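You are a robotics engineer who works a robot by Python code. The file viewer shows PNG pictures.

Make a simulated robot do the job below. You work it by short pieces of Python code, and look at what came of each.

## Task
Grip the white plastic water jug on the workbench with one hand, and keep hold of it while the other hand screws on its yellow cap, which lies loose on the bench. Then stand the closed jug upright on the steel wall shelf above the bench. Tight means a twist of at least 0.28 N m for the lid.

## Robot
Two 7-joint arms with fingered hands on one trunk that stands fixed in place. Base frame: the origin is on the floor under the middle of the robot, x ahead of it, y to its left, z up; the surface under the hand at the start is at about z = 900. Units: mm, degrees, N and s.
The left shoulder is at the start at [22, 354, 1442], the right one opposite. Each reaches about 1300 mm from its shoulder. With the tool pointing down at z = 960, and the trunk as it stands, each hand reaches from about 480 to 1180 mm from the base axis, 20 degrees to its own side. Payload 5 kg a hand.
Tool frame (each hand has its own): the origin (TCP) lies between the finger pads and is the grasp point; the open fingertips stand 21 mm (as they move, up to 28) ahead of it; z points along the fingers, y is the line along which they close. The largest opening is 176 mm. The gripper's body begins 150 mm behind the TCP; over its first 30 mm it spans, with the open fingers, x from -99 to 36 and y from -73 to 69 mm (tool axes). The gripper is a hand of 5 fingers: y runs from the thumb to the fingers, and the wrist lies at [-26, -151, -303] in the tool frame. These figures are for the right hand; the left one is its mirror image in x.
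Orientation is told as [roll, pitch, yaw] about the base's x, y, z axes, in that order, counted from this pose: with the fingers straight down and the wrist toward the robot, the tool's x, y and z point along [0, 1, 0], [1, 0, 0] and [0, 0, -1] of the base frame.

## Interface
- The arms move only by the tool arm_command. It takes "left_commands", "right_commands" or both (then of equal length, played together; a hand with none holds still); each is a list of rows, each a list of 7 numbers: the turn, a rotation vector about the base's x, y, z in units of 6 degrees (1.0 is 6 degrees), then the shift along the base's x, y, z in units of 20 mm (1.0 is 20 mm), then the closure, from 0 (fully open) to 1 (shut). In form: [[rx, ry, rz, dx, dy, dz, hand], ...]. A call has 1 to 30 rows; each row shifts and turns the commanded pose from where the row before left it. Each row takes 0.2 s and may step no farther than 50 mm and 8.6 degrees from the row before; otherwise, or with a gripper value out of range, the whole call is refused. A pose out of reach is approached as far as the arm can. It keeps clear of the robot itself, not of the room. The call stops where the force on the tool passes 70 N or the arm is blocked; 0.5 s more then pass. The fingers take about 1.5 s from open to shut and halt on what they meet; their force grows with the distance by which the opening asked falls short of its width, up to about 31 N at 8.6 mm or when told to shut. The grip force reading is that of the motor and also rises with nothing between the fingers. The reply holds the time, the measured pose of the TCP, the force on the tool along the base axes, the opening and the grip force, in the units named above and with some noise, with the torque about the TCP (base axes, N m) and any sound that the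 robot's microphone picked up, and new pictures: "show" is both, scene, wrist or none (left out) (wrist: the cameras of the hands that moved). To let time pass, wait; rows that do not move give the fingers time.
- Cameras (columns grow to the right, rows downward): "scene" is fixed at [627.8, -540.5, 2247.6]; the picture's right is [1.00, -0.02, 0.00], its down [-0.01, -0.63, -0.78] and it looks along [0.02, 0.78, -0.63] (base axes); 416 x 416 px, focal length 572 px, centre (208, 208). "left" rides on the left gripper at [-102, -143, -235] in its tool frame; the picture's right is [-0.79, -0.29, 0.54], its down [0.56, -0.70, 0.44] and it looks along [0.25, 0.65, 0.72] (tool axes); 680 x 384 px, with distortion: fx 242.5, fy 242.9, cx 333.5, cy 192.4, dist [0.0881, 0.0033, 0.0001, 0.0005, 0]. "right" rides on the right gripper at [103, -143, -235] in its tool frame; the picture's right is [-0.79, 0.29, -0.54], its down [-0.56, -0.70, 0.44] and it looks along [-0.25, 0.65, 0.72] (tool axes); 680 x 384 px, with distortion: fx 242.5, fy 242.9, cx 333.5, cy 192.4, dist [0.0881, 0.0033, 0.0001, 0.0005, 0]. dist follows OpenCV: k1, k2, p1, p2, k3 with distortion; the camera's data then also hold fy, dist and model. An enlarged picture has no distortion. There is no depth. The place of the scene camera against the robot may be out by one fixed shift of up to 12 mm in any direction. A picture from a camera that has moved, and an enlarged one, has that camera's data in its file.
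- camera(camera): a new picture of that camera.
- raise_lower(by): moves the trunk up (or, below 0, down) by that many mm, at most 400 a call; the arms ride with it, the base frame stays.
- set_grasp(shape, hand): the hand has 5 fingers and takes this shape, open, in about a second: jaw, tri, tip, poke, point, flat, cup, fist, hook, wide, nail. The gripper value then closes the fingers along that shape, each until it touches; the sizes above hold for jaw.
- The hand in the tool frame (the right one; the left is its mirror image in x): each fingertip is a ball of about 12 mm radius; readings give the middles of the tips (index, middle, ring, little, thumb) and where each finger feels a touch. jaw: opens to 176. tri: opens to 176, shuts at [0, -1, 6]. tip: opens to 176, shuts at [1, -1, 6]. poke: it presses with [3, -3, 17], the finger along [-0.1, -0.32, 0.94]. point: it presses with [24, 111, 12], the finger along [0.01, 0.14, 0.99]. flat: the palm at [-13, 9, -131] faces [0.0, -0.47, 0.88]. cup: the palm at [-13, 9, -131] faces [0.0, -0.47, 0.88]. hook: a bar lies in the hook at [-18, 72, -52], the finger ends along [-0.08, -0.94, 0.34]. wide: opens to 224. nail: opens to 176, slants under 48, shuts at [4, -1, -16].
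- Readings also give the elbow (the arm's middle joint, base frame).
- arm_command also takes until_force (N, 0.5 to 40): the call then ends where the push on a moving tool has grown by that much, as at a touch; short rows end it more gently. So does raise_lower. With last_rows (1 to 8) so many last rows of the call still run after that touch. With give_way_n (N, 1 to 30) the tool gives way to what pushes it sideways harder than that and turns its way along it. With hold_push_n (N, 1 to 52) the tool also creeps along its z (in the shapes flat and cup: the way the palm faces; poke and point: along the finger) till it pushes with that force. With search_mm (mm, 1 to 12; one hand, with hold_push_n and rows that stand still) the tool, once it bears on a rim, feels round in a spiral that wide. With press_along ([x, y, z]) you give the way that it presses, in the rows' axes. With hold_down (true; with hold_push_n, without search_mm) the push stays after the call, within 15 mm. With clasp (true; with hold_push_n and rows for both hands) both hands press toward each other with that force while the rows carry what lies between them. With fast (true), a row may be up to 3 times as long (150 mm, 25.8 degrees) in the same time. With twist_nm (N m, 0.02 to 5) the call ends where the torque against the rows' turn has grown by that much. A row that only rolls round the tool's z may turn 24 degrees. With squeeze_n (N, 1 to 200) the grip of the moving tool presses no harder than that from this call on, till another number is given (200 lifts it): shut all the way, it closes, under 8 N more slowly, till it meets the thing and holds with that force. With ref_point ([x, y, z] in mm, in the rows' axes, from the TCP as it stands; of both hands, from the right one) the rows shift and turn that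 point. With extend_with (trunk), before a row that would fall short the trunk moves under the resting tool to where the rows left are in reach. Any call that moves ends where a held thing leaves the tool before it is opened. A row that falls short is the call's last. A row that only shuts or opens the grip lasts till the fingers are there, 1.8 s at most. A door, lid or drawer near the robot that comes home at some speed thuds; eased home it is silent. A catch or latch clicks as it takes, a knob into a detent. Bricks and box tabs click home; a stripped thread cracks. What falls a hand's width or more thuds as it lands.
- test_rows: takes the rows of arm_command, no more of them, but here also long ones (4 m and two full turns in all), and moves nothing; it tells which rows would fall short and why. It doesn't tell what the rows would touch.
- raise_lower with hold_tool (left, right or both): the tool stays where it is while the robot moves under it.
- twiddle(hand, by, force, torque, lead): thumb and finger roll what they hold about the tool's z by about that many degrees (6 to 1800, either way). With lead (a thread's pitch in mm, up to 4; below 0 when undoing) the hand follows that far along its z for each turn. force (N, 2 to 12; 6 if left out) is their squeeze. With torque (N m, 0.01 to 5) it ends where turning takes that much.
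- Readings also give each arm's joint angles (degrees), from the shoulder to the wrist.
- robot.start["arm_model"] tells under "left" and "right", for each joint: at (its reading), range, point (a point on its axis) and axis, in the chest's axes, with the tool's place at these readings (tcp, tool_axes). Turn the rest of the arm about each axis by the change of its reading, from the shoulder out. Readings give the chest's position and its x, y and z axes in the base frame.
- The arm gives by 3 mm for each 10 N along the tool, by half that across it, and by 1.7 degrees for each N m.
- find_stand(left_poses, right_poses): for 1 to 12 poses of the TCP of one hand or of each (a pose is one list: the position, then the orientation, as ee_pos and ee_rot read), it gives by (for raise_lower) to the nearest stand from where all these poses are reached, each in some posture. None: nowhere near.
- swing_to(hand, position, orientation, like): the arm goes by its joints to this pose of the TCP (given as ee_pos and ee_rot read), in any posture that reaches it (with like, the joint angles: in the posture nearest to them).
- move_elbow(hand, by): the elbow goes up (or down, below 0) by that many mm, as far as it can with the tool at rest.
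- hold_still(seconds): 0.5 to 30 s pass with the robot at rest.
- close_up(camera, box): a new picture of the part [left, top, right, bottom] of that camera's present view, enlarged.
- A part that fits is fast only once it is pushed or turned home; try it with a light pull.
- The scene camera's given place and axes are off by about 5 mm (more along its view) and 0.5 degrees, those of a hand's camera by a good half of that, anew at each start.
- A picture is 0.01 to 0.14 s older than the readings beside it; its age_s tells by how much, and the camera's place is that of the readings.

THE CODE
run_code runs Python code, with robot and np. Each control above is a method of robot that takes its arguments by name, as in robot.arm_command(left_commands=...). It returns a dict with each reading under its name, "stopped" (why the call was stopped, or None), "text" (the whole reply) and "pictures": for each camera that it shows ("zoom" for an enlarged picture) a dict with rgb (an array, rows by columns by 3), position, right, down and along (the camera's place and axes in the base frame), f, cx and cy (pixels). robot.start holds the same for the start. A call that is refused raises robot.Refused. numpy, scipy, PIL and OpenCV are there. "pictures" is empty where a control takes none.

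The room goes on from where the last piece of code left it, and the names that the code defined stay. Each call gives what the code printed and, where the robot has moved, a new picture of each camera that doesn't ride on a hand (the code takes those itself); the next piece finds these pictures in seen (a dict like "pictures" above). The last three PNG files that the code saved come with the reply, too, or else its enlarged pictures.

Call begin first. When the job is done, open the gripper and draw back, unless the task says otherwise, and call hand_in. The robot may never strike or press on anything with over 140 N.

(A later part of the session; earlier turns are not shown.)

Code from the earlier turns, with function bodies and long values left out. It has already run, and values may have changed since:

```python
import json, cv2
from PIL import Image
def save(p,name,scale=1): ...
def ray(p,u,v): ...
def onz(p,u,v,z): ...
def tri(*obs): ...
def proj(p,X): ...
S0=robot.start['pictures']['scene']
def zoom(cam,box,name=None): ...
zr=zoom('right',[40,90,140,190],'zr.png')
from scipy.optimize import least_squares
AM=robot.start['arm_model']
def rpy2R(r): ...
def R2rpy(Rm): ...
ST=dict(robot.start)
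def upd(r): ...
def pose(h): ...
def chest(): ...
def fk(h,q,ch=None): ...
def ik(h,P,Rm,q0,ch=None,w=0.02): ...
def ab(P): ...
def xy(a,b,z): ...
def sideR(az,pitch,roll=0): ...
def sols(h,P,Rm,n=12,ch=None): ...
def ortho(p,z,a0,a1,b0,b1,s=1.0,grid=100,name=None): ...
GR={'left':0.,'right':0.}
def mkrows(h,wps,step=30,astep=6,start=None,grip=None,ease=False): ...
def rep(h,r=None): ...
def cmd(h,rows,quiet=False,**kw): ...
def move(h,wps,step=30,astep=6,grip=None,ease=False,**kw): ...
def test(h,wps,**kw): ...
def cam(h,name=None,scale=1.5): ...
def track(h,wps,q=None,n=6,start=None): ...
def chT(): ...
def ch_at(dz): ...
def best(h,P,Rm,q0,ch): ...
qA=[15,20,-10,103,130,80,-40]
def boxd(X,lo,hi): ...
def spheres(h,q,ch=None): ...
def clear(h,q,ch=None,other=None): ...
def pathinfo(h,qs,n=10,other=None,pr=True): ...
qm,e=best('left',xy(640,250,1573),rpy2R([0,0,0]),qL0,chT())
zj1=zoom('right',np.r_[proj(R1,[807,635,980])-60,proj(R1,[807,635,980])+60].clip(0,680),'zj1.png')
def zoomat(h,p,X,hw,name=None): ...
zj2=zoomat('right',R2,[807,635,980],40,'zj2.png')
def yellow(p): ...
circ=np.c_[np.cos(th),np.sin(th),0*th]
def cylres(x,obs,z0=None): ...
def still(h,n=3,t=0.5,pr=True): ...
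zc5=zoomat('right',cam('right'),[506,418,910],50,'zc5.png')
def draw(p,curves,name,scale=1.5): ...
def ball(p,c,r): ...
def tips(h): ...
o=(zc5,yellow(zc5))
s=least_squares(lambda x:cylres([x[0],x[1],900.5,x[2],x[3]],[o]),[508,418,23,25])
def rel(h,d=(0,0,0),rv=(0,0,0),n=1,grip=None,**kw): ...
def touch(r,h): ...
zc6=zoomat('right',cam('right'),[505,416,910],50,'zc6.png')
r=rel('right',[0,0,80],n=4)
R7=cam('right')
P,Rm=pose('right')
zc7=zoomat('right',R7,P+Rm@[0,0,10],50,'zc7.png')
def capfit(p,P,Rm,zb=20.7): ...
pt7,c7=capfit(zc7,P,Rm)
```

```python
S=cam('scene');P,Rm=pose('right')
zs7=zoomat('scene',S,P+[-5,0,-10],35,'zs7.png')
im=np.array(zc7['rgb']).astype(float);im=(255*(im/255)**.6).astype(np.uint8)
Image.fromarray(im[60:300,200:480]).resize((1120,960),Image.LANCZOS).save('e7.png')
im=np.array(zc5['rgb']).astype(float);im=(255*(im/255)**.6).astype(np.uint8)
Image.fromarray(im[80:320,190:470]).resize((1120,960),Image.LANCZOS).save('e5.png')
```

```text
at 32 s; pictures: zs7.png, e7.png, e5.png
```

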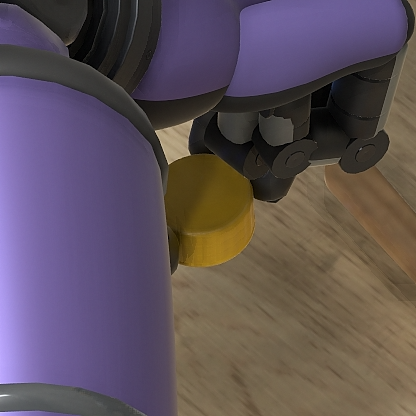

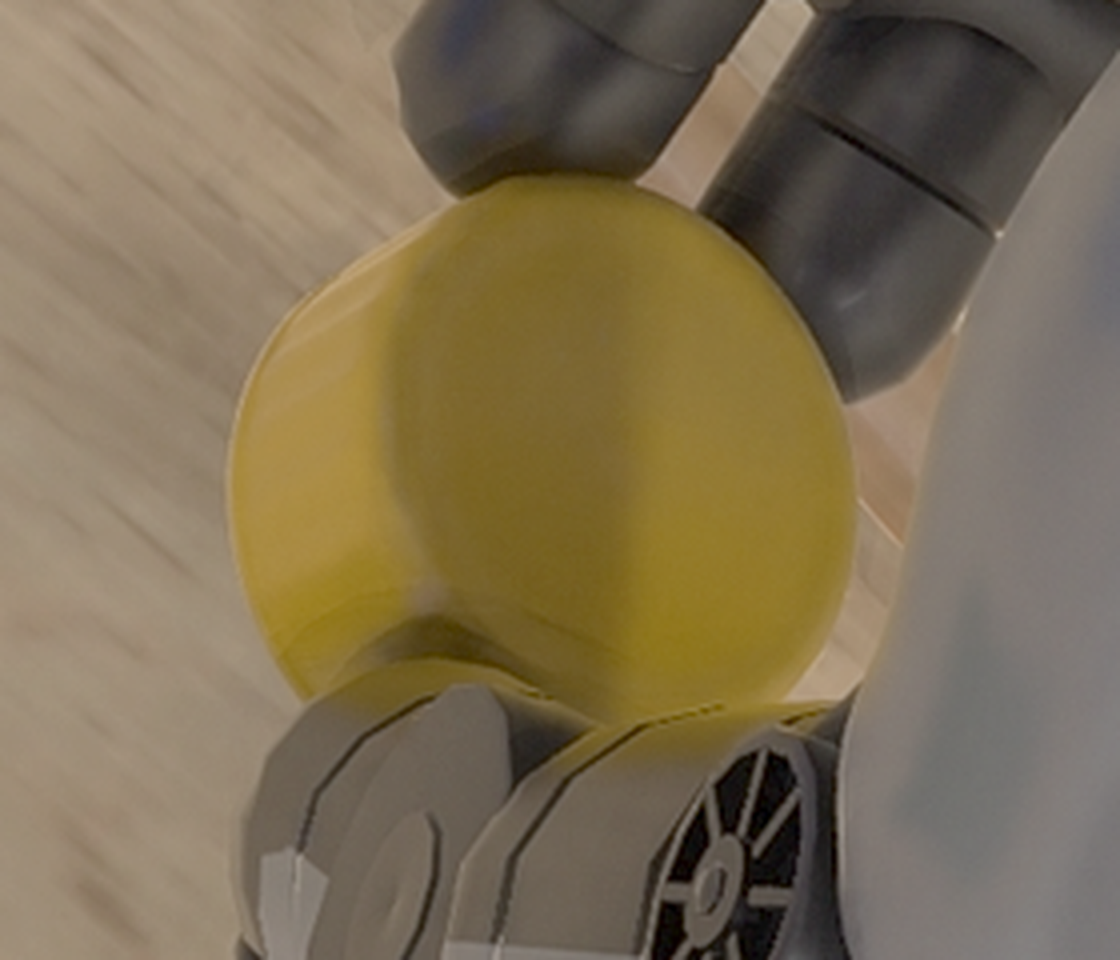

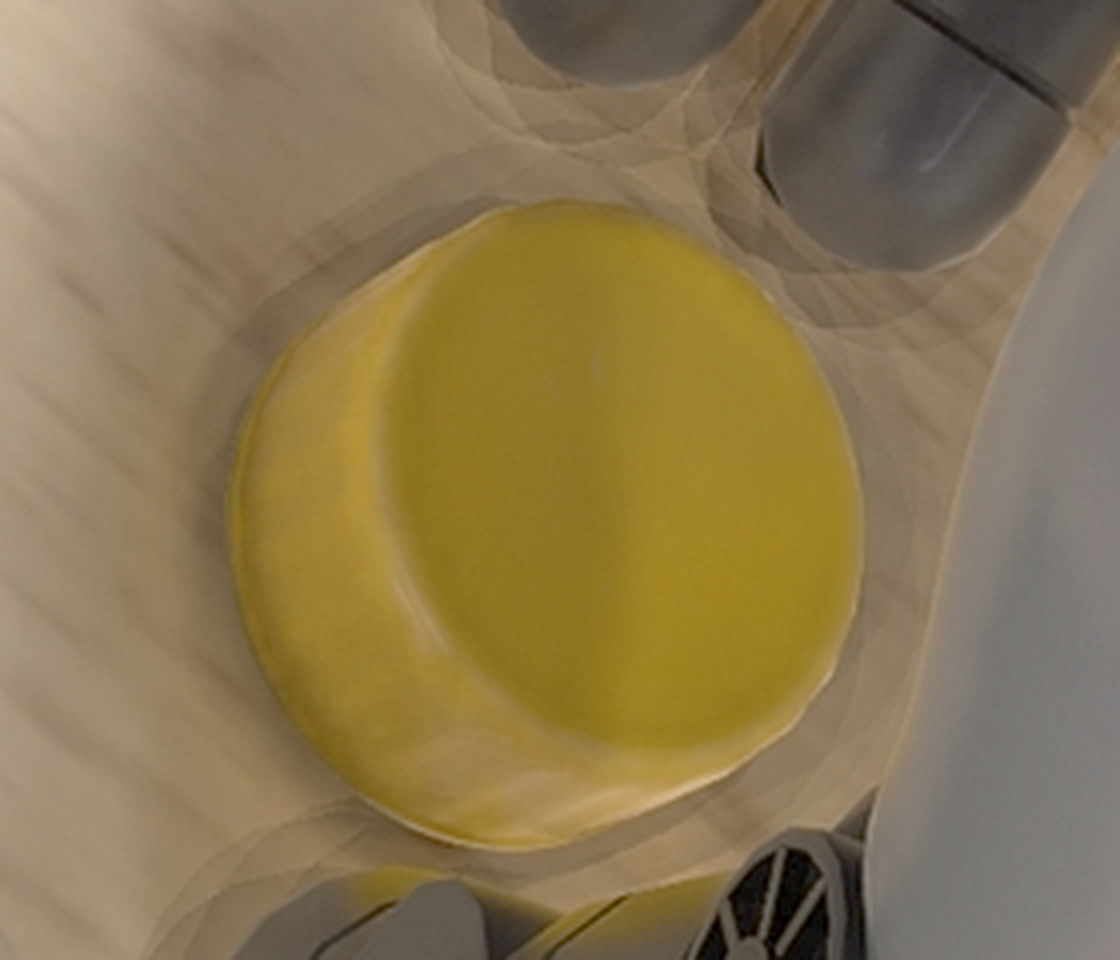

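```python
r=move('right',[([540,300,1120],rpy2R([0,0,45])),([680,-120,1180],rpy2R([0,0,10]))],step=30);touch(r,'right')
S1=cam('scene');P,Rm=pose('right')
SR=spheres('right',ST['right_joint angles'])[0]
qL0=np.array(ST['left_joint angles'])
PL1=np.array([620,470,1120.]);RL1=sideR(17,25,0)
qL1,e=best('left',PL1,RL1,qA,chT());print(qL1,e,fk('left',qL1,chT())[2][3],clear('left',qL1,other=SR))
import time
def plan(h,qa,qb,other,N=7,margin=110,init=None):
    rg=np.array(AM[h]['range']);t=np.linspace(0,1,N+2)[1:-1,None]
    x0=(np.array(qa)*(1-t)+np.array(qb)*t) if init is None else init
    x0=np.clip(x0,rg[:,0]+6,rg[:,1]-6)
    ch=chT();cache={}
    def pen(q):
        k=q.tobytes()
        if k not in cache:
            d=clear(h,q,ch,other);P=fk(h,q,ch)[0]
            cache[k]=np.array([max(0,(margin if kk!='body' else 60)-v) for kk,v in d.items()])
        return cache[k]
    def f(x):
        Q=np.vstack([qa,x.reshape(N,7),qb]);mid=(Q[1:]+Q[:-1])/2
        return np.r_[np.diff(Q,axis=0).ravel()*.3,np.concatenate([pen(q) for q in np.vstack([Q[1:-1],mid])])]
    s=least_squares(f,x0.ravel(),bounds=(np.tile(rg[:,0]+5,N),np.tile(rg[:,1]-5,N)),max_nfev=40)
    return np.vstack([qa,s.x.reshape(N,7),qb]),s.cost
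t0=time.time()
t=np.linspace(0,1,7)[1:,None];init=np.vstack([qm,(qm*(1-t)+qL1*t)[:-1]])
Q,c=plan('left',qL0,qL1,SR,N=6,init=init);print(c,time.time()-t0);print(Q)
print(pathinfo('left',Q,n=2,other=SR))
```

```text
right t 37.6 stop None pos [677.1, -117.6, 1182.4] ab [ 395.6 -561.9] rot [0.1, 0.1, 10.1] F [0.1, -0.2, -0.7] T [-0.03, 0.0, -0.04] w 45.2 gf 11.8 
   q [89.1, 36.9, -81.9, 122.7, -123.5, 86.8, -105.4] elb [443.2, -623.9, 1437.5]
['right_fingertips: [[15.5, 32.4, 6.2], [-14.6, 32.7, 6.1], [-44.0, -8.9, -112.8], [-65.2, -8.5, -124.3], [1.3, -32.0, 3.5]]', 'right_touch: [[10.5, 23.1, 5.2], [-11.0, 24.6, 4.9], -, -, [0.7, -20.8, 2.6]]', "right joints allow a turn about the tool's z of: [310.0, -50.0]"]
[ -3.5  -1.6 -16.2 136.1 113.8  89.3 -61.2] 0.04705168168310182 [ 34.  330.1 944. ] {'shelf': np.float64(137.97619470781598), 'items': np.float64(200.69349508714603), 'wall': np.float64(259.3913292445916), 'bench': np.float64(95.74838471368619), 'deg': np.float64(129.9371192660745), 'body': np.float64(52.794998423441385), 'other': np.float64(253.79260298897373)}
1351.7965501563592 2.0502851009368896
[[ 28.5 107.5  11.   97.3 107.2 -88.6  10.2]
 [ 38.8 108.8  11.7 115.3 107.5 -70.9  15. ]
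 [ 34.3 101.9  24.3 124.9 104.9 -43.7   3.8]
 [ -7.9  96.5  13.  138.4  97.1 -19.1 -10.2]
 [  3.4  46.6 -25.2 138.8  80.8   9.1 -27.4]
 [ 13.7  60.2 -29.5 134.   66.3  24.3 -43. ]
 [-37.9  34.1 -28.  138.   75.2  73.6 -52.2]
 [ -3.5  -1.6 -16.2 136.1 113.8  89.3 -61.2]]
0.0 [ 519.8  754.5 1572.8] [901. 166.] [-0.  0. -1.] {'shelf': 174, 'items': 72, 'wall': 50}
0.5 [ 534.   678.8 1615.1] [857.6 102.4] [ 0.2  0.  -1. ] {'shelf': 200, 'items': 110, 'wall': 110}
1.0 [ 530.7  594.6 1651.4] [795.7  45.2] [ 0.4  0.  -0.9] {'items': 152, 'wall': 191}
0.0 [ 530.7  594.6 1651.4] [795.7  45.2] [ 0.4  0.  -0.9] {'items': 152, 'wall': 191}
0.5 [ 553.5  509.6 1709. ] [751.7 -31.1] [ 0.6 -0.  -0.8] {'items': 190}
1.0 [ 541.8  425.1 1773.6] [683.7 -82.5] [ 0.8 -0.1 -0.6] {}
0.0 [ 541.8  425.1 1773.6] [683.7 -82.5] [ 0.8 -0.1 -0.6] {}
0.5 [ 625.   363.6 1535.4] [ 699.  -184.8] [ 0.6 -0.2 -0.7] {'shelf': 109, 'items': 119}
1.0 [ 587.1  295.3 1305.1] [ 623.9 -206.3] [ 0.4 -0.3 -0.8] {'shelf': 100, 'items': 119}
0.0 [ 587.1  295.3 1305.1] [ 623.9 -206.3] [ 0.4 -0.3 -0.8] {'shelf': 100, 'items': 119}
0.5 [ 600.2  239.4 1281.6] [ 593.7 -255.1] [ 0.5 -0.6 -0.6] {'shelf': 85, 'items': 143}
1.0 [ 580.4  118.6 1321.6] [ 494.2 -326.5] [ 0.6 -0.8 -0.2] {'shelf': 176, 'bench': 106, 'body': 146, 'other': 108}
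0.0 [ 580.4  118.6 1321.6] [ 494.2 -326.5] [ 0.6 -0.8 -0.2] {'shelf': 176, 'bench': 106, 'body': 146, 'other': 108}
0.5 [ 622.3  163.3 1344.4] [ 555.5 -324.6] [ 0.8 -0.6 -0.1] {'shelf': 154, 'bench': 154, 'other': 143}
1.0 [ 650.2  210.1 1384.3] [ 608.3 -311.2] [ 0.9 -0.5  0. ] {'shelf': 121, 'items': 185, 'other': 170}
0.0 [ 650.2  210.1 1384.3] [ 608.3 -311.2] [ 0.9 -0.5  0. ] {'shelf': 121, 'items': 185, 'other': 170}
0.5 [ 586.9  283.1 1276.2] [ 615.2 -214.9] [ 1.  -0.3  0.1] {'shelf': 110, 'items': 165, 'bench': 108, 'body': 151}
1.0 [ 451.7  425.4 1110.9] [620.2 -18.6] [ 1.   0.2 -0.2] {'shelf': 170, 'bench': 110, 'body': 60}
0.0 [ 451.7  425.4 1110.9] [620.2 -18.6] [ 1.   0.2 -0.2] {'shelf': 170, 'bench': 110, 'body': 60}
0.5 [ 532.6  500.  1119.8] [730.2 -23.1] [ 0.9  0.4 -0.3] {'shelf': 119, 'items': 181, 'bench': 106, 'deg': 174, 'body': 87}
1.0 [ 620.  470. 1120.] [ 770.8 -106.1] [ 0.9  0.3 -0.4] {'shelf': 138, 'bench': 96, 'deg': 130, 'body': 53}
{'shelf': np.float64(85.28066648057344), 'items': np.float64(71.64789809120043), 'wall': np.float64(49.664079869449324), 'bench': np.float64(95.74838471368619), 'deg': np.float64(129.9371192660745), 'body': np.float64(52.794998423441385), 'other': np.float64(108.34238671193677)}
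at 38 s; pictures: scene
```

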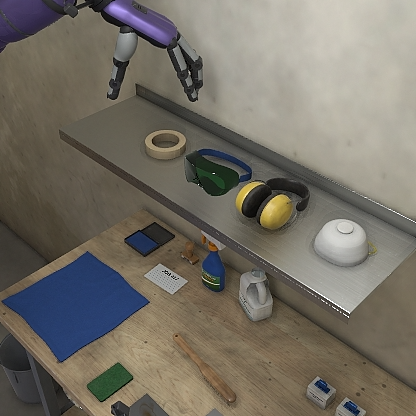

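```python
Sb=cam('scene')
zb=zoom('scene',[140,310,246,416])
im=[ortho(p,925,560,860,-350,50,2.0,50) for p in(S0,zb)]
Image.fromarray(np.vstack(im)).save('o.png')
```

```text
at 38 s; pictures: o.png
```

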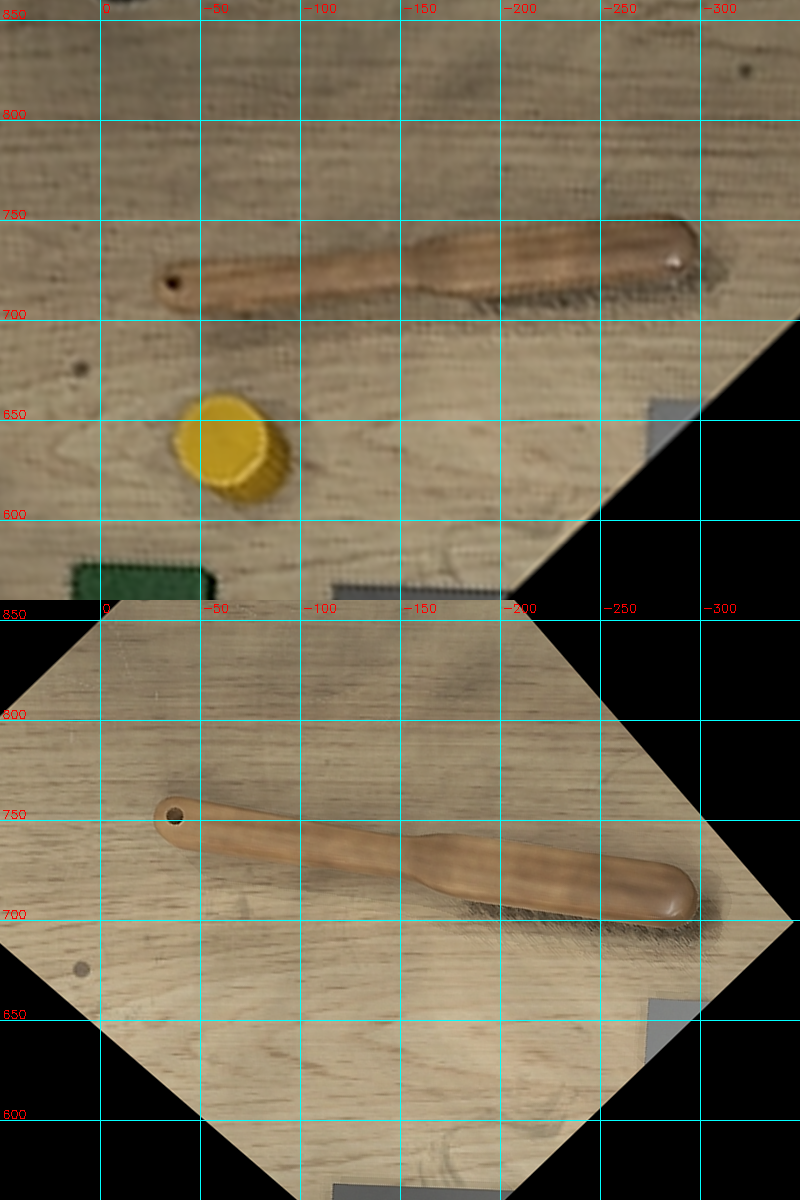

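```python
def plan(h,qa,qb,other,N=4,margin=110,init=None,sub=4,nfev=60):
    rg=np.array(AM[h]['range']);t=np.linspace(0,1,N+2)[1:-1,None]
    x0=(np.array(qa)*(1-t)+np.array(qb)*t) if init is None else init
    x0=np.clip(x0,rg[:,0]+6,rg[:,1]-6)
    ch=chT();cache={}
    def pen(q):
        k=q.tobytes()
        if k not in cache:
            d=clear(h,q,ch,other)
            cache[k]=np.array([max(0,{'body':60,'bench':90}.get(kk,margin)-v) for kk,v in d.items()])
        return cache[k]
    def f(x):
        Q=np.vstack([qa,x.reshape(N,7),qb]);M=np.vstack([Q[:-1]*(1-s)+Q[1:]*s for s in np.arange(sub)/sub])
        return np.r_[np.diff(Q,axis=0).ravel()*.5,np.diff(Q,2,axis=0).ravel()*.7,np.concatenate([pen(q) for q in M])]
    s=least_squares(f,x0.ravel(),bounds=(np.tile(rg[:,0]+5,N),np.tile(rg[:,1]-5,N)),max_nfev=nfev)
    return np.vstack([qa,s.x.reshape(N,7),qb]),s.cost
q1,e=best('left',np.array([400,620,1620.]),rpy2R([0,0,0]),qL0,chT());q1,e=ik('left',np.array([400,620,1620.]),rpy2R([0,0,0]),qL0,chT());print(q1,e)
Q2,c=plan('left',q1,qL1,SR,N=4,margin=120,init=np.array([Q[2],Q[3],(Q[4]+Q[5])/2,(Q[6]+Q[7])/2]));print(c);print(Q2)
print({k:round(v) for k,v in pathinfo('left',Q2,n=3,other=SR).items()})
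```

```text
[ 40.6 112.   13.6 112.1 116.4 -95.5  25.6] 0.0029484549489538687
5504.961150469199
[[ 40.6 112.   13.6 112.1 116.4 -95.5  25.6]
 [ 29.4 106.4  19.7 129.8 107.6 -49.5  15.1]
 [  2.5  95.3   4.5 138.8  94.9 -14.4  -2.9]
 [-23.7  54.1 -21.5 138.2  86.6  16.5 -26.8]
 [-25.5  24.3 -25.1 134.8  97.   53.1 -45.4]
 [ -3.5  -1.6 -16.2 136.1 113.8  89.3 -61.2]]
0.0 [ 400.  620. 1620.] [721.3 155.6] [-0.  0. -1.] {'items': 126}
0.33 [ 471.5  559.  1615.4] [728.7  61.9] [ 0.2  0.  -1. ] {'items': 142}
0.67 [ 521.3  484.8 1616.9] [711.5 -25.8] [ 0.4 -0.  -0.9] {'items': 175}
1.0 [ 544.8  401.2 1623.7] [ 668.9 -101.5] [ 0.5 -0.1 -0.8] {'items': 196}
0.0 [ 544.8  401.2 1623.7] [ 668.9 -101.5] [ 0.5 -0.1 -0.8] {'items': 196}
0.33 [ 590.2  366.7 1529.6] [ 676.7 -158. ] [ 0.5 -0.2 -0.8] {'shelf': 138, 'items': 154}
0.67 [ 606.3  327.5 1435.1] [ 660.3 -197.1] [ 0.5 -0.3 -0.8] {'shelf': 113, 'items': 121}
1.0 [ 595.4  286.2 1350.1] [ 623.4 -218.6] [ 0.5 -0.4 -0.8] {'shelf': 100, 'items': 122}
0.0 [ 595.4  286.2 1350.1] [ 623.4 -218.6] [ 0.5 -0.4 -0.8] {'shelf': 100, 'items': 122}
0.33 [ 584.7  256.7 1253.6] [ 595.  -231.9] [ 0.4 -0.6 -0.7] {'shelf': 67, 'items': 130}
0.67 [ 553.5  222.  1168.6] [ 548.4 -234.4] [ 0.5 -0.7 -0.5] {'shelf': 127, 'items': 194, 'bench': 172, 'body': 188}
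1.0 [ 507.2  185.1 1100.7] [ 489.5 -227.8] [ 0.5 -0.7 -0.4] {'bench': 107, 'body': 95}
0.0 [ 507.2  185.1 1100.7] [ 489.5 -227.8] [ 0.5 -0.7 -0.4] {'bench': 107, 'body': 95}
0.33 [ 551.5  224.1 1124.1] [ 548.4 -231.5] [ 0.7 -0.6 -0.3] {'shelf': 179, 'bench': 114, 'body': 89}
0.67 [ 576.9  278.5 1118.7] [ 604.8 -211. ] [ 0.9 -0.4 -0.2] {'shelf': 158, 'bench': 88, 'body': 104}
1.0 [ 578.2  331.3 1083.5] [ 643.1 -174.6] [ 0.9 -0.2 -0.3] {'shelf': 168, 'bench': 104, 'body': 86}
0.0 [ 578.2  331.3 1083.5] [ 643.1 -174.6] [ 0.9 -0.2 -0.3] {'shelf': 168, 'bench': 104, 'body': 86}
0.33 [ 610.2  409.4 1121.8] [ 721. -142.] [ 1.   0.1 -0.2] {'shelf': 121, 'items': 179, 'bench': 94, 'deg': 167, 'body': 93}
0.67 [ 619.3  459.8 1131. ] [ 763.  -112.8] [ 0.9  0.2 -0.3] {'shelf': 125, 'items': 175, 'bench': 91, 'deg': 133, 'body': 81}
1.0 [ 620.  470. 1120.] [ 770.8 -106.1] [ 0.9  0.3 -0.4] {'shelf': 138, 'bench': 96, 'deg': 130, 'body': 53}
{'shelf': 67, 'items': 121, 'wall': 229, 'bench': 88, 'deg': 130, 'body': 53, 'other': 223}
at 38 s; pictures: none, as the robot has not moved
```

```python
r=move('left',[([400,620,1620],rpy2R([0,0,0]))],step=25)
def hop(h,q):
    P,Rm,_=fk(h,q,chT())
    r=upd(robot.swing_to(hand=h,position=list(map(float,P)),orientation=list(map(float,R2rpy(Rm))),like=list(map(float,q))))
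    dq=np.array(r[h+'_joint angles'])-q
    print('t',r['time'],r['stopped'],r[h+'_ee_pos'],'dq',dq,'F',r[h+'_contact_force'])
    return r,np.abs(dq).max()
hops=[Q2[1],(Q2[1]+Q2[2])/2,Q2[2]]
for q in hops:
    r,e=hop('left',q)
    if r['stopped'] or e>12: break
```

```text
left t 40.4 stop None pos [395.6, 617.1, 1620.3] ab [716.1 156.6] rot [0.0, 0.1, 0.0] F [-0.3, -0.1, -0.3] T [-0.05, 0.0, -0.01] w 175.8 gf 0.1 
   q [40.5, 111.6, 14.6, 112.4, 116.5, -96.5, 26.2] elb [-74.1, 813.8, 1614.6]
t 43.5 None [546.4, 401.3, 1623.9] dq [ 2.6  3.  -4.  -0.3  2.6  2.8 -1.4] F [0.1, 0.5, -0.6]
t 45.5 None [603.5, 345.7, 1481.3] dq [-0.2  1.1 -0.1 -0.1  0.7  0.9 -0. ] F [0.4, -0.5, 0.9]
t 47.7 None [596.1, 285.5, 1350.3] dq [-4.3 -1.5  5.4 -0.1  0.3 -2.2 -0.4] F [0.6, 0.6, 0.0]
at 48 s; pictures: scene
```

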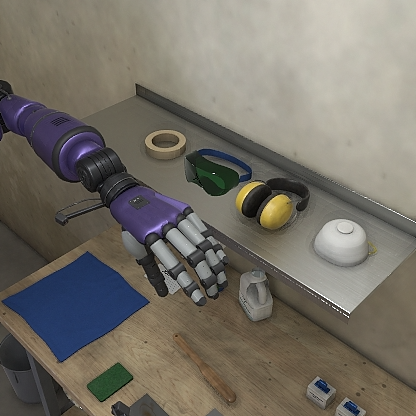

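```python
La=cam('left','la.png')
hops=[Q2[2]*.67+Q2[3]*.33+[0,0,0,0,0,0,0],Q2[2]*.33+Q2[3]*.67,Q2[3],Q2[4]]
for i,q in enumerate(hops):
    r,e=hop('left',q)
    if r['stopped'] or e>12: break
    if i==2: Lb=cam('left','lb.png')
Lc=cam('left','lc.png');rep('left')
```

```text
t 50.1 None [585.1, 255.0, 1253.0] dq [ 1.5  1.4 -1.7  0.2 -2.5  1.   3.4] F [-0.4, -0.1, 0.7]
t 52.5 None [552.0, 221.9, 1164.0] dq [ 0.1  0.2 -0.5 -0.1 -2.3  0.2  2.2] F [0.9, 0.2, -0.6]
t 54.2 None [508.4, 185.3, 1100.5] dq [-0.4 -0.5  0.8  0.2 -0.6 -0.8  0.6] F [0.4, -0.8, -0.5]
t 57.9 None [580.8, 331.2, 1082.1] dq [ 27.6  24.8 -34.6  -0.1   9.1  34.6   7.3] F [1.0, -0.5, -0.2]
left t 57.9 stop None pos [580.8, 331.2, 1082.1] ab [ 644.9 -176.5] rot [-70.7, -34.4, 68.1] F [1.0, -0.5, -0.2] T [-0.02, 0.05, 0.03] w 175.8 gf 0.1 
   q [2.1, 49.1, -59.7, 134.7, 106.1, 87.7, -38.1] elb [51.4, 710.7, 1092.7]
at 58 s; pictures: scene, la.png, lb.png, lc.png
```

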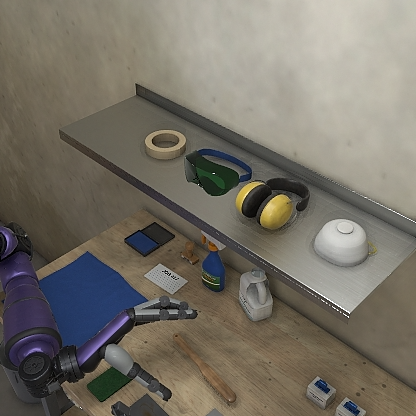

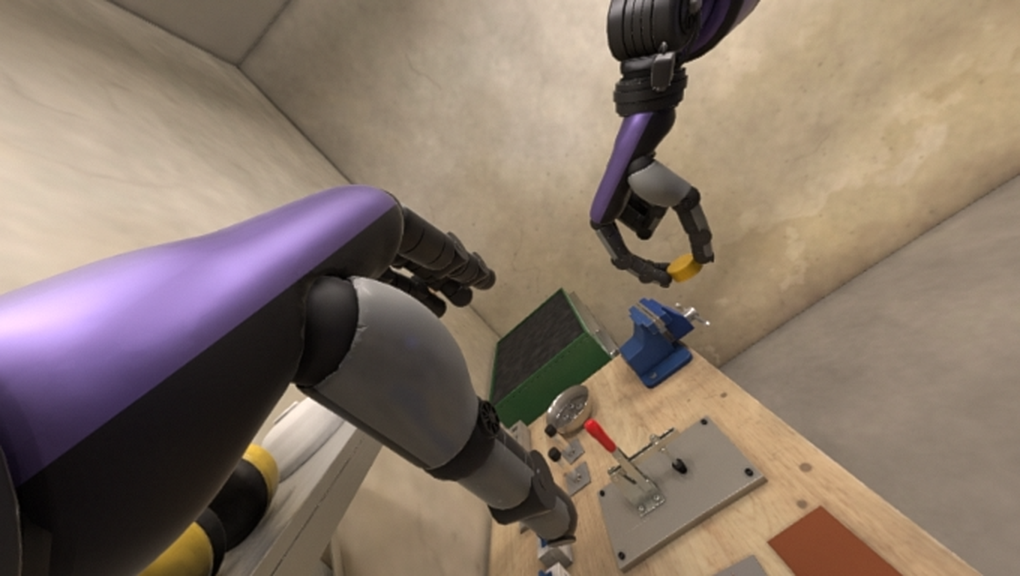

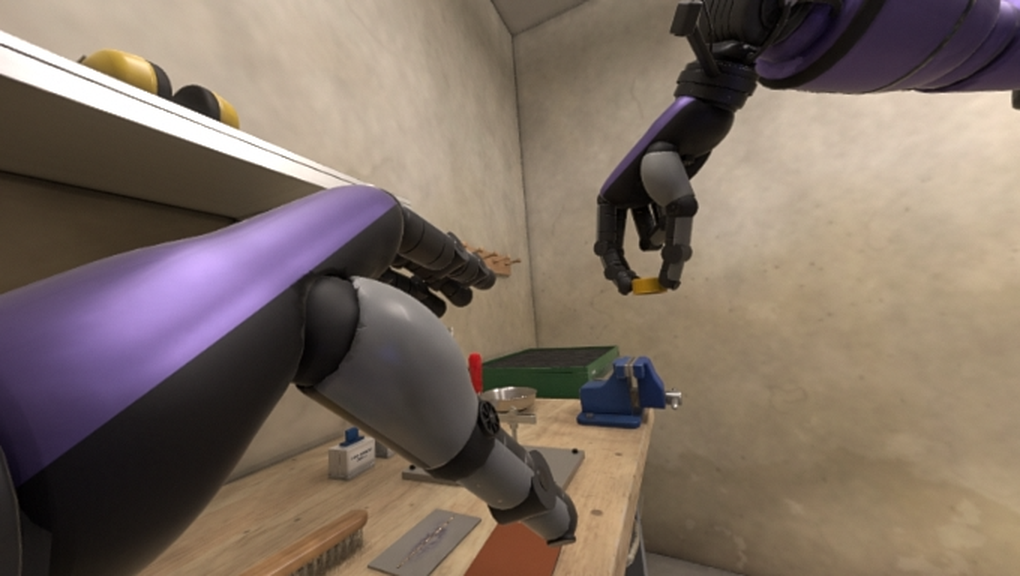

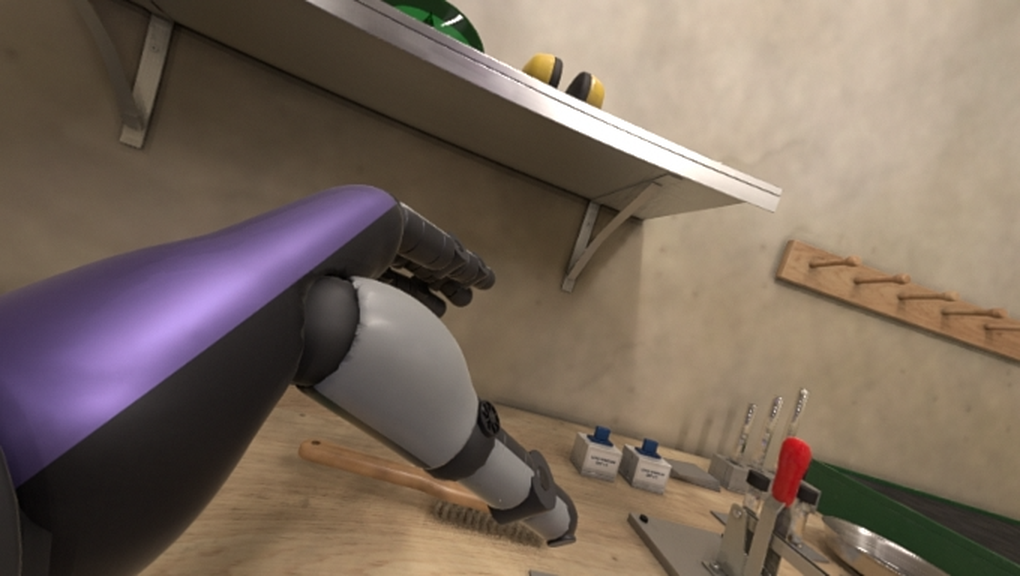

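```python
print(Lc['position'],Lc['along'],proj(Lc,[680,100,1200]))
r=move('right',[([680,110,1200],rpy2R([0,0,10]))],step=30)
still('right',1)
Ld=cam('left','ld.png');Pc1,Rc1=pose('right')
zk1=zoomat('left',Ld,Pc1+Rc1@[0,0,10],32,'zk1.png')
r=move('right',[([680,110,1200],rpy2R([0,0,60]))],step=30)
still('right',1)
Ld=cam('left');Pc2,Rc2=pose('right')
zk2=zoomat('left',Ld,Pc2+Rc2@[0,0,10],32,'zk2.png')
```

```text
[ 324.1  200.9 1143.9] [ 0.8  0.5 -0. ] [638.8 219.3]
right t 60.7 stop None pos [678.0, 112.4, 1198.9] ab [ 558.9 -399.9] rot [0.1, 0.2, 10.1] F [0.4, 0.3, 0.3] T [-0.05, -0.01, -0.02] w 41.3 gf 11.9 
   q [91.3, 9.4, -82.9, 104.6, -124.9, 92.6, -97.9] elb [517.3, -396.5, 1452.6]
[[ 677.9   112.   1199.1     0.2     0.2    10.1     0.1    -0.3    -0.2    -0.03    0.      0.01]]
right t 64.2 stop None pos [682.4, 107.9, 1199.3] ab [ 558.8 -406.2] rot [-0.5, -0.4, 60.0] F [-0.6, -0.8, -0.5] T [0.03, 0.02, 0.0] w 40.3 gf 11.7 
   q [88.3, 18.8, -79.6, 101.3, -106.0, 65.4, -155.9] elb [508.0, -479.5, 1432.2]
[[ 682.4   107.9  1199.     -0.5    -0.4    60.     -0.7     0.     -0.1    -0.04    0.      0.  ]]
at 65 s; pictures: scene, ld.png, zk1.png, zk2.png
```

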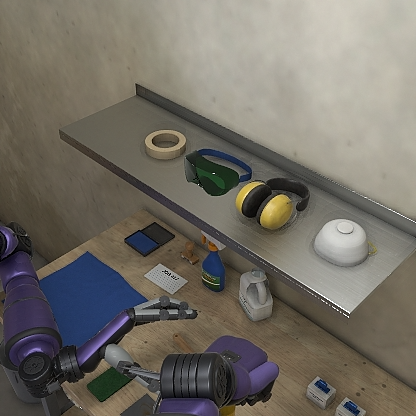

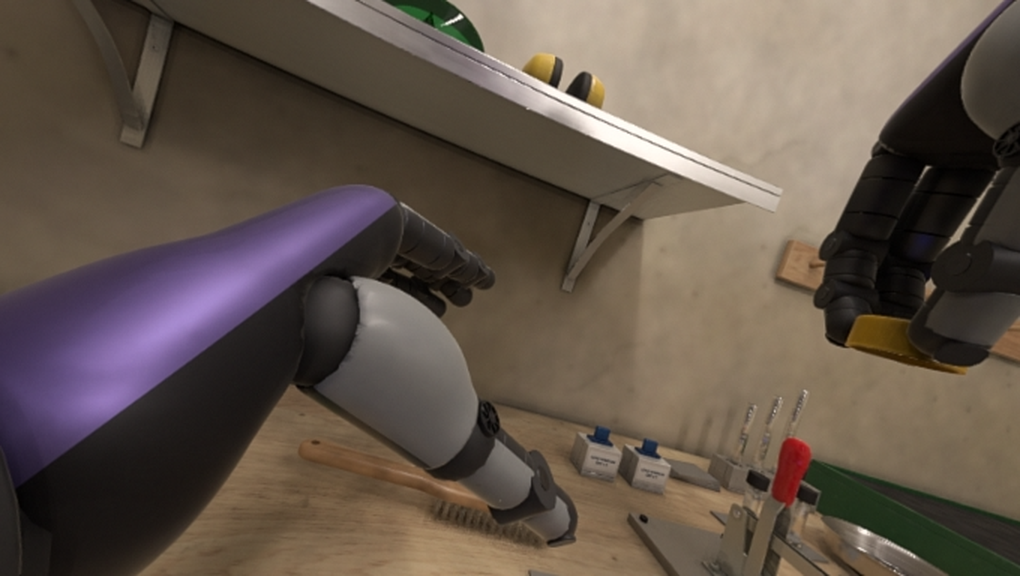

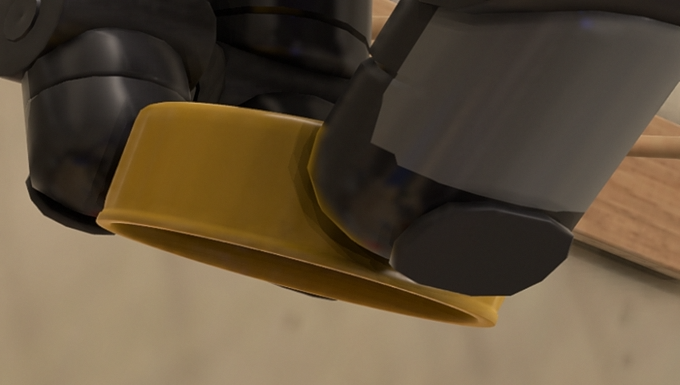

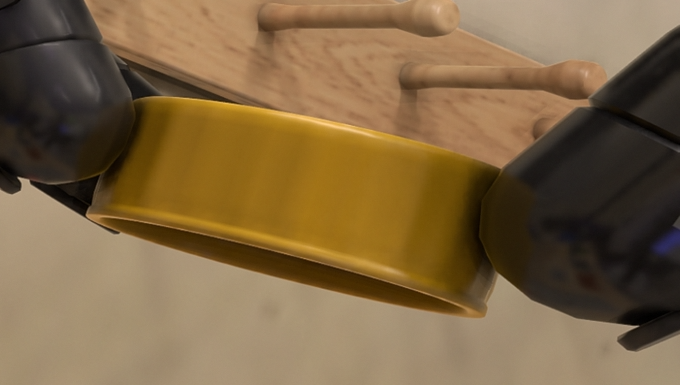

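```python
def rect(p,X,hw=40,hh=25,s=10,name=None,gamma=1,up=(0,0,1)):
    X=np.array(X,float);al=X-p['position'];D=np.linalg.norm(al);al/=D;ri=np.cross(al,up);ri/=np.linalg.norm(ri);dn=np.cross(al,ri)
    U,V=np.meshgrid((np.arange(2*hw*s)+.5)/s-hw,(np.arange(2*hh*s)+.5)/s-hh)
    W=X+U[...,None]*ri+V[...,None]*dn;uv=proj(p,W.reshape(-1,3)).reshape(U.shape+(2,)).astype(np.float32)
    im=cv2.remap(np.array(p['rgb']).astype(np.uint8),uv[...,0]-.5,uv[...,1]-.5,cv2.INTER_CUBIC)
    if gamma!=1: im=(255*(im/255.)**gamma).astype(np.uint8)
    q=dict(rgb=im,position=np.array(p['position']),right=ri,down=dn,along=al,f=D*s,cx=hw*s,cy=hh*s)
    if name: save(q,name)
    return q
def circle3(c,n,r):
    n=np.array(n,float);n/=np.linalg.norm(n);e=np.cross(n,[1,0,0.]);e/=np.linalg.norm(e);f=np.cross(n,e)
    t=np.linspace(0,2*np.pi,720)[:,None];return np.array(c)+r*(np.cos(t)*e+np.sin(t)*f)
def cdist(p,X,pts):
    uv=proj(p,X);a=uv[:-1];d=uv[1:]-a;out=[]
    for q in np.array(pts,float):
        t=np.clip(((q-a)*d).sum(1)/((d*d).sum(1)+1e-12),0,1);e=q-(a+t[:,None]*d);i=np.argmin((e*e).sum(1))
        out.append((e[i,0]*d[i,1]-e[i,1]*d[i,0])/(np.linalg.norm(d[i])+1e-9))
    return np.array(out)
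k1=[(97,220),(110,216),(200,231),(300,256),(400,287),(470,312),(495,324),(450,323),(380,310),(280,286),(180,256),(120,234)]
k2=[(87,213),(105,212),(200,227),(300,251),(400,281),(460,303),(485,316),(450,316),(380,303),(300,284),(200,256),(120,230)]
for (p,pts,P,Rm) in[(zk1,k1,Pc1,Rc1),(zk2,k2,Pc2,Rc2)]:
    f=lambda x:np.r_[cdist(p,circle3(P+Rm@x[:3],Rm@[x[3],x[4],1],x[5]),pts),(x[5]-24)*20]
    s=least_squares(f,[0,0,20,0,0,24]);print('c',s.x[:3],'tilt',np.degrees(s.x[3:5]),s.x[5],np.abs(s.fun).max())
a=rect(zk1,Pc1+Rc1@[0,0,10],gamma=.7);b=rect(zk2,Pc2+Rc2@[0,0,10],gamma=.7)
Image.fromarray(np.vstack([a['rgb'],b['rgb']])).save('k.png');touch(ST,'right')
```

```text
c [ 2.6  6.2 24.2] tilt [-3.9 11.1] 23.99999995979438 1.4910439444181585
c [-2.1  7.  24.2] tilt [ 2.  -0.5] 24.000000057073816 1.2568579447162667
['right_mean force: [-0.13, 0.14, 0.04]', 'right_fingertips: [[15.5, 32.2, 5.7], [-14.5, 31.6, 7.0], [-44.2, -7.8, -114.9], [-65.2, -8.5, -124.3], [-0.1, -31.7, 4.2]]', 'right_touch: [[10.1, 23.1, 5.8], [-12.1, 23.2, 5.9], -, -, [-0.1, -21.2, 4.4]]']
at 65 s; pictures: k.png
```

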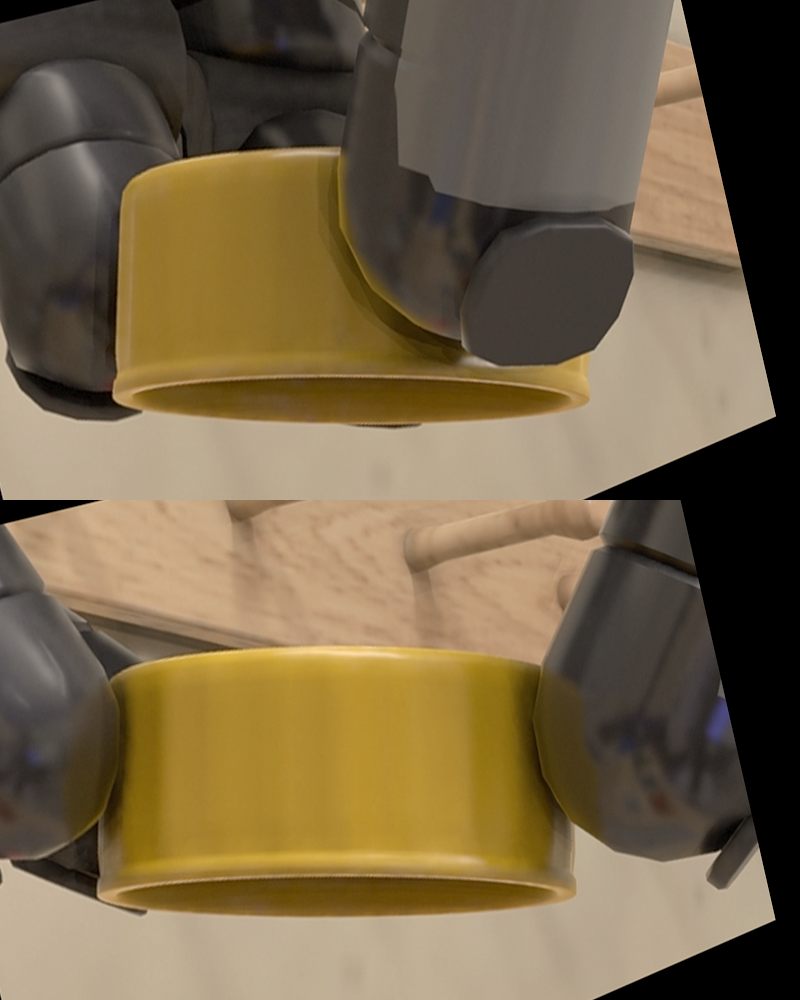

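```python
r=move('right',[([700,-130,1220],rpy2R([0,0,15]))],step=30)
wps=[([660,500,1070],sideR(17,25,-10))]
test('left',wps)
test('left',wps+[([690,600,1010],None),([807,635,975],None),([807,635,1010],None),([700,560,1020],None),([587,346,1020],sideR(5,25,-10)),([587,346,975],None)])
```

```text
right t 66.8 stop None pos [700.9, -129.4, 1221.1] ab [ 404.1 -587.1] rot [1.0, -0.3, 15.1] F [0.0, -1.3, 0.1] T [0.14, 0.03, -0.01] w 41.1 gf 12.1 
   q [90.8, 39.4, -79.2, 119.6, -118.5, 82.3, -114.7] elb [429.0, -642.6, 1452.7]
3 every row is in reach
left fingertips at the last pose, as now bent (base frame): [[633.0, 597.0, 1061.0], [623.0, 588.0, 1033.0], [607.0, 579.0, 1010.0], [571.0, 560.0, 1000.0], [699.0, 408.0, 1084.0]]
10 every row is in reach
left fingertips at the last pose, as now bent (base frame): [[580.0, 446.0, 966.0], [569.0, 440.0, 938.0], [551.0, 434.0, 915.0], [512.0, 423.0, 905.0], [606.0, 248.0, 989.0]]
at 67 s; pictures: scene
```

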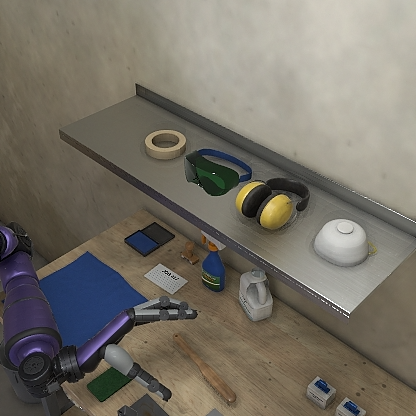

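```python
r=move('left',[([620,540,1130],sideR(22,25,10))],step=25,astep=5)
L1=cam('left','l1.png');zl1=zoomat('left',L1,[807,635,985],55)
r=move('left',[([640,570,1060],sideR(17,22,10))],step=25,astep=5)
L2=cam('left','l2.png');zl2=zoomat('left',L2,[807,635,985],60)
a=rect(zl1,[807,635,985],100,100,3,gamma=.8);b=rect(zl2,[807,635,985],100,100,3,gamma=.8)
Image.fromarray(np.hstack([a['rgb'],b['rgb']])).save('k.png');print(zl1['position'],zl2['position'])
```

```text
left t 70.0 stop None pos [617.4, 540.4, 1131.7] ab [818.7 -54.4] rot [-64.4, -8.8, 107.5] F [0.6, 0.2, -0.4] T [0.01, 0.01, -0.05] w 175.9 gf 0.0 
   q [-0.5, 17.8, -18.4, 136.6, 121.0, 100.2, -59.0] elb [49.0, 496.4, 961.2]
left t 72.0 stop None pos [642.7, 569.1, 1058.8] ab [856.9 -52. ] rot [-68.0, -9.3, 103.2] F [0.2, 0.5, -0.3] T [-0.02, 0.01, -0.02] w 175.9 gf 0.0 
   q [-7.7, 23.1, -15.6, 129.4, 124.4, 87.6, -44.4] elb [-7.2, 542.0, 981.2]
[ 509.6  328.6 1300. ] [ 506.2  363.  1215.1]
at 72 s; pictures: scene, l1.png, l2.png, k.png
```

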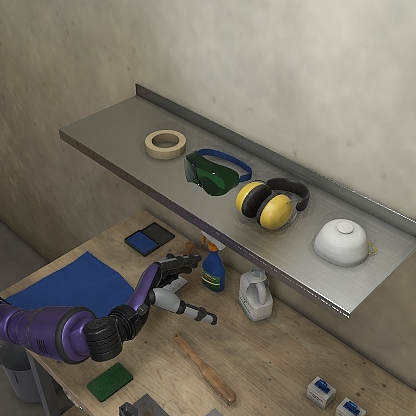

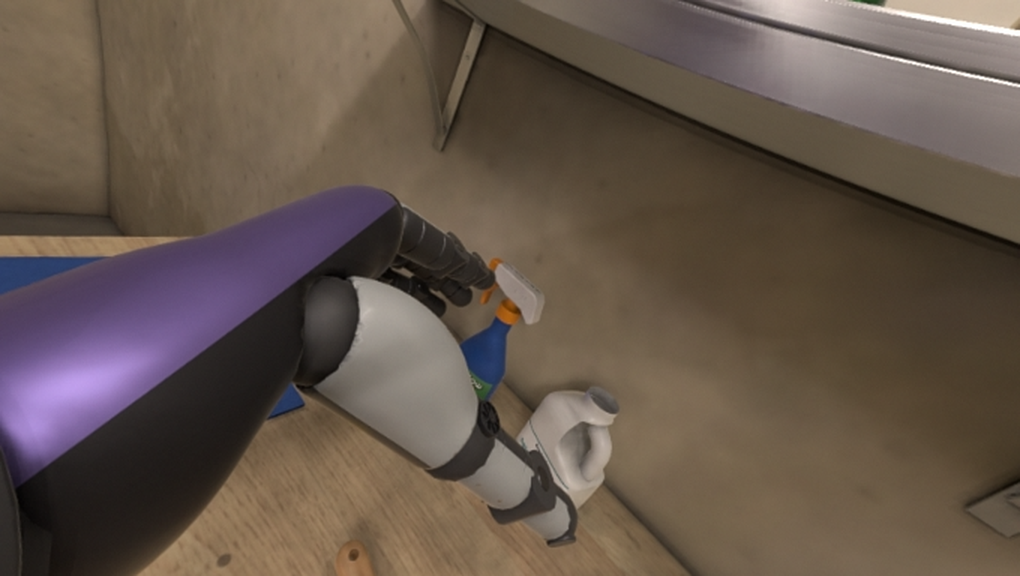

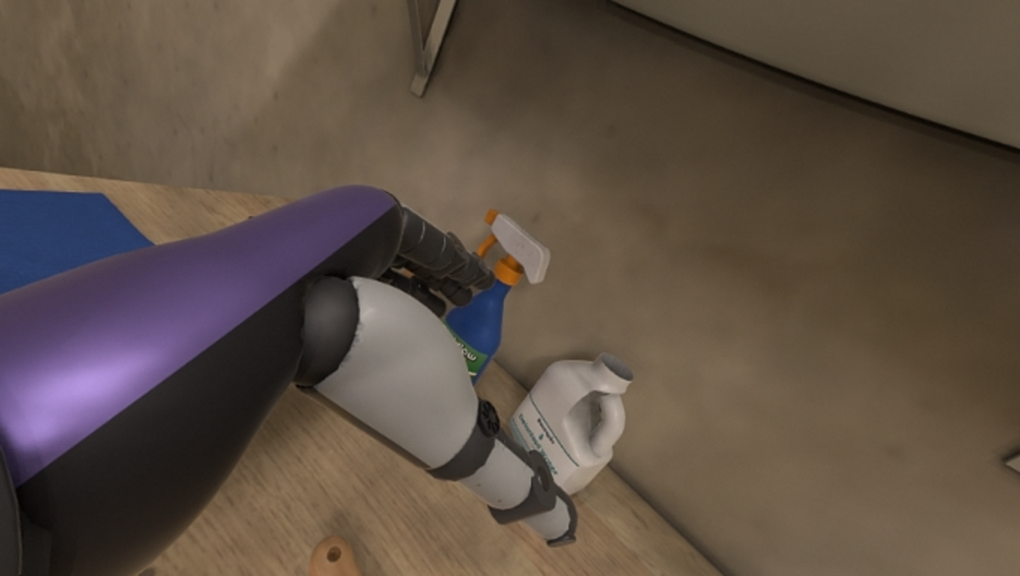

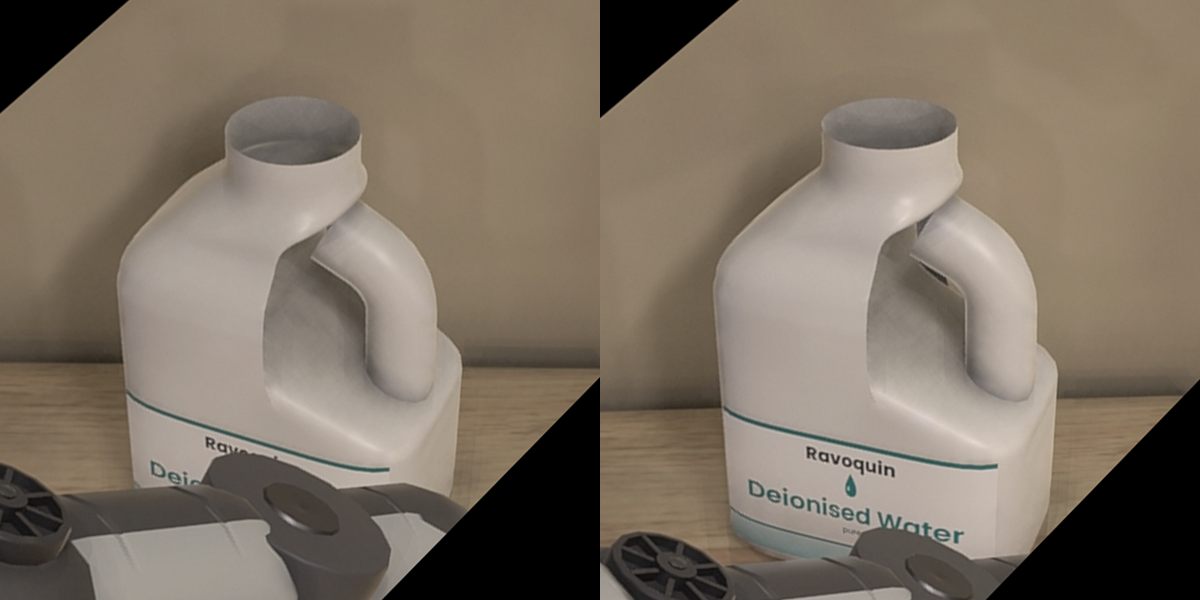

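```python
ja,jb=a,b
print('neck',tri((ja,293,130),(jb,290,123),(zj2,420,110),(zj1,360,124)))
print('neck R only',tri((zr,312,115),(zj2,420,110),(zj1,360,124)))
print('neck L only',tri((ja,293,130),(jb,290,123)))
print('label TR',tri((ja,389,469),(jb,397,466),(zj2,332,299),(zj1,360,261)))
print('drop',tri((jb,251,487),(zj2,263,252),(zj1,305,241),(zr,311,243)))
print('label BR',tri((zj2,292,339),(zj1,350,293),(zr,392,277)))
# label line direction: project both ends on its height
for p,e1,e2 in[(jb,(135,412),(397,466)),(ja,(135,397),(389,469)),(zj2,(240,172),(332,299)),(zj1,(268,194),(360,261)),(zr,(232,207),(392,246))]:
    A=onz(p,*e1,965);B=onz(p,*e2,965);d=A-B;print(A,B,np.degrees(np.arctan2(d[1],d[0])),np.linalg.norm(d))
c=rect(zj2,[807,635,985],100,100,3,gamma=.8);d=rect(zj1,[807,635,985],100,100,3,gamma=.8)
Image.fromarray(np.hstack([c['rgb'],d['rgb']])).save('k.png')
```

```text
neck (array([ 818.9,  647.8, 1040.9]), [2.0, 1.7, 2.5, 1.4])
neck R only (array([ 811.3,  638. , 1048.8]), [0.9, 1.3, 2.1])
neck L only (array([ 813.4,  644.9, 1043.5]), [0.1, 0.1])
label TR (array([812.4, 594.7, 934.8]), [2.7, 1.2, 2.4, 1.8])
drop (array([783.2, 632.2, 924.4]), [3.4, 1.3, 2.3, 1.4])
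label BR (array([800.6, 583.3, 908. ]), [0.9, 2.2, 1.5])
[744.6 649.2 965. ] [777.9 569.5 965. ] 112.69089668582622 86.3718527139608
[749.8 653.7 965. ] [784.2 571.9 965. ] 112.8085250562142 88.68794573815626
[749.5 652.  965. ] [783.9 570.8 965. ] 112.9365320771304 88.16469477346922
[756.9 653.7 965. ] [793.1 574.2 965. ] 114.46891012348364 87.40020853515989
[760.  659.7 965. ] [795.8 576.5 965. ] 113.2692670631133 90.62609198969196
at 72 s; pictures: k.png
```

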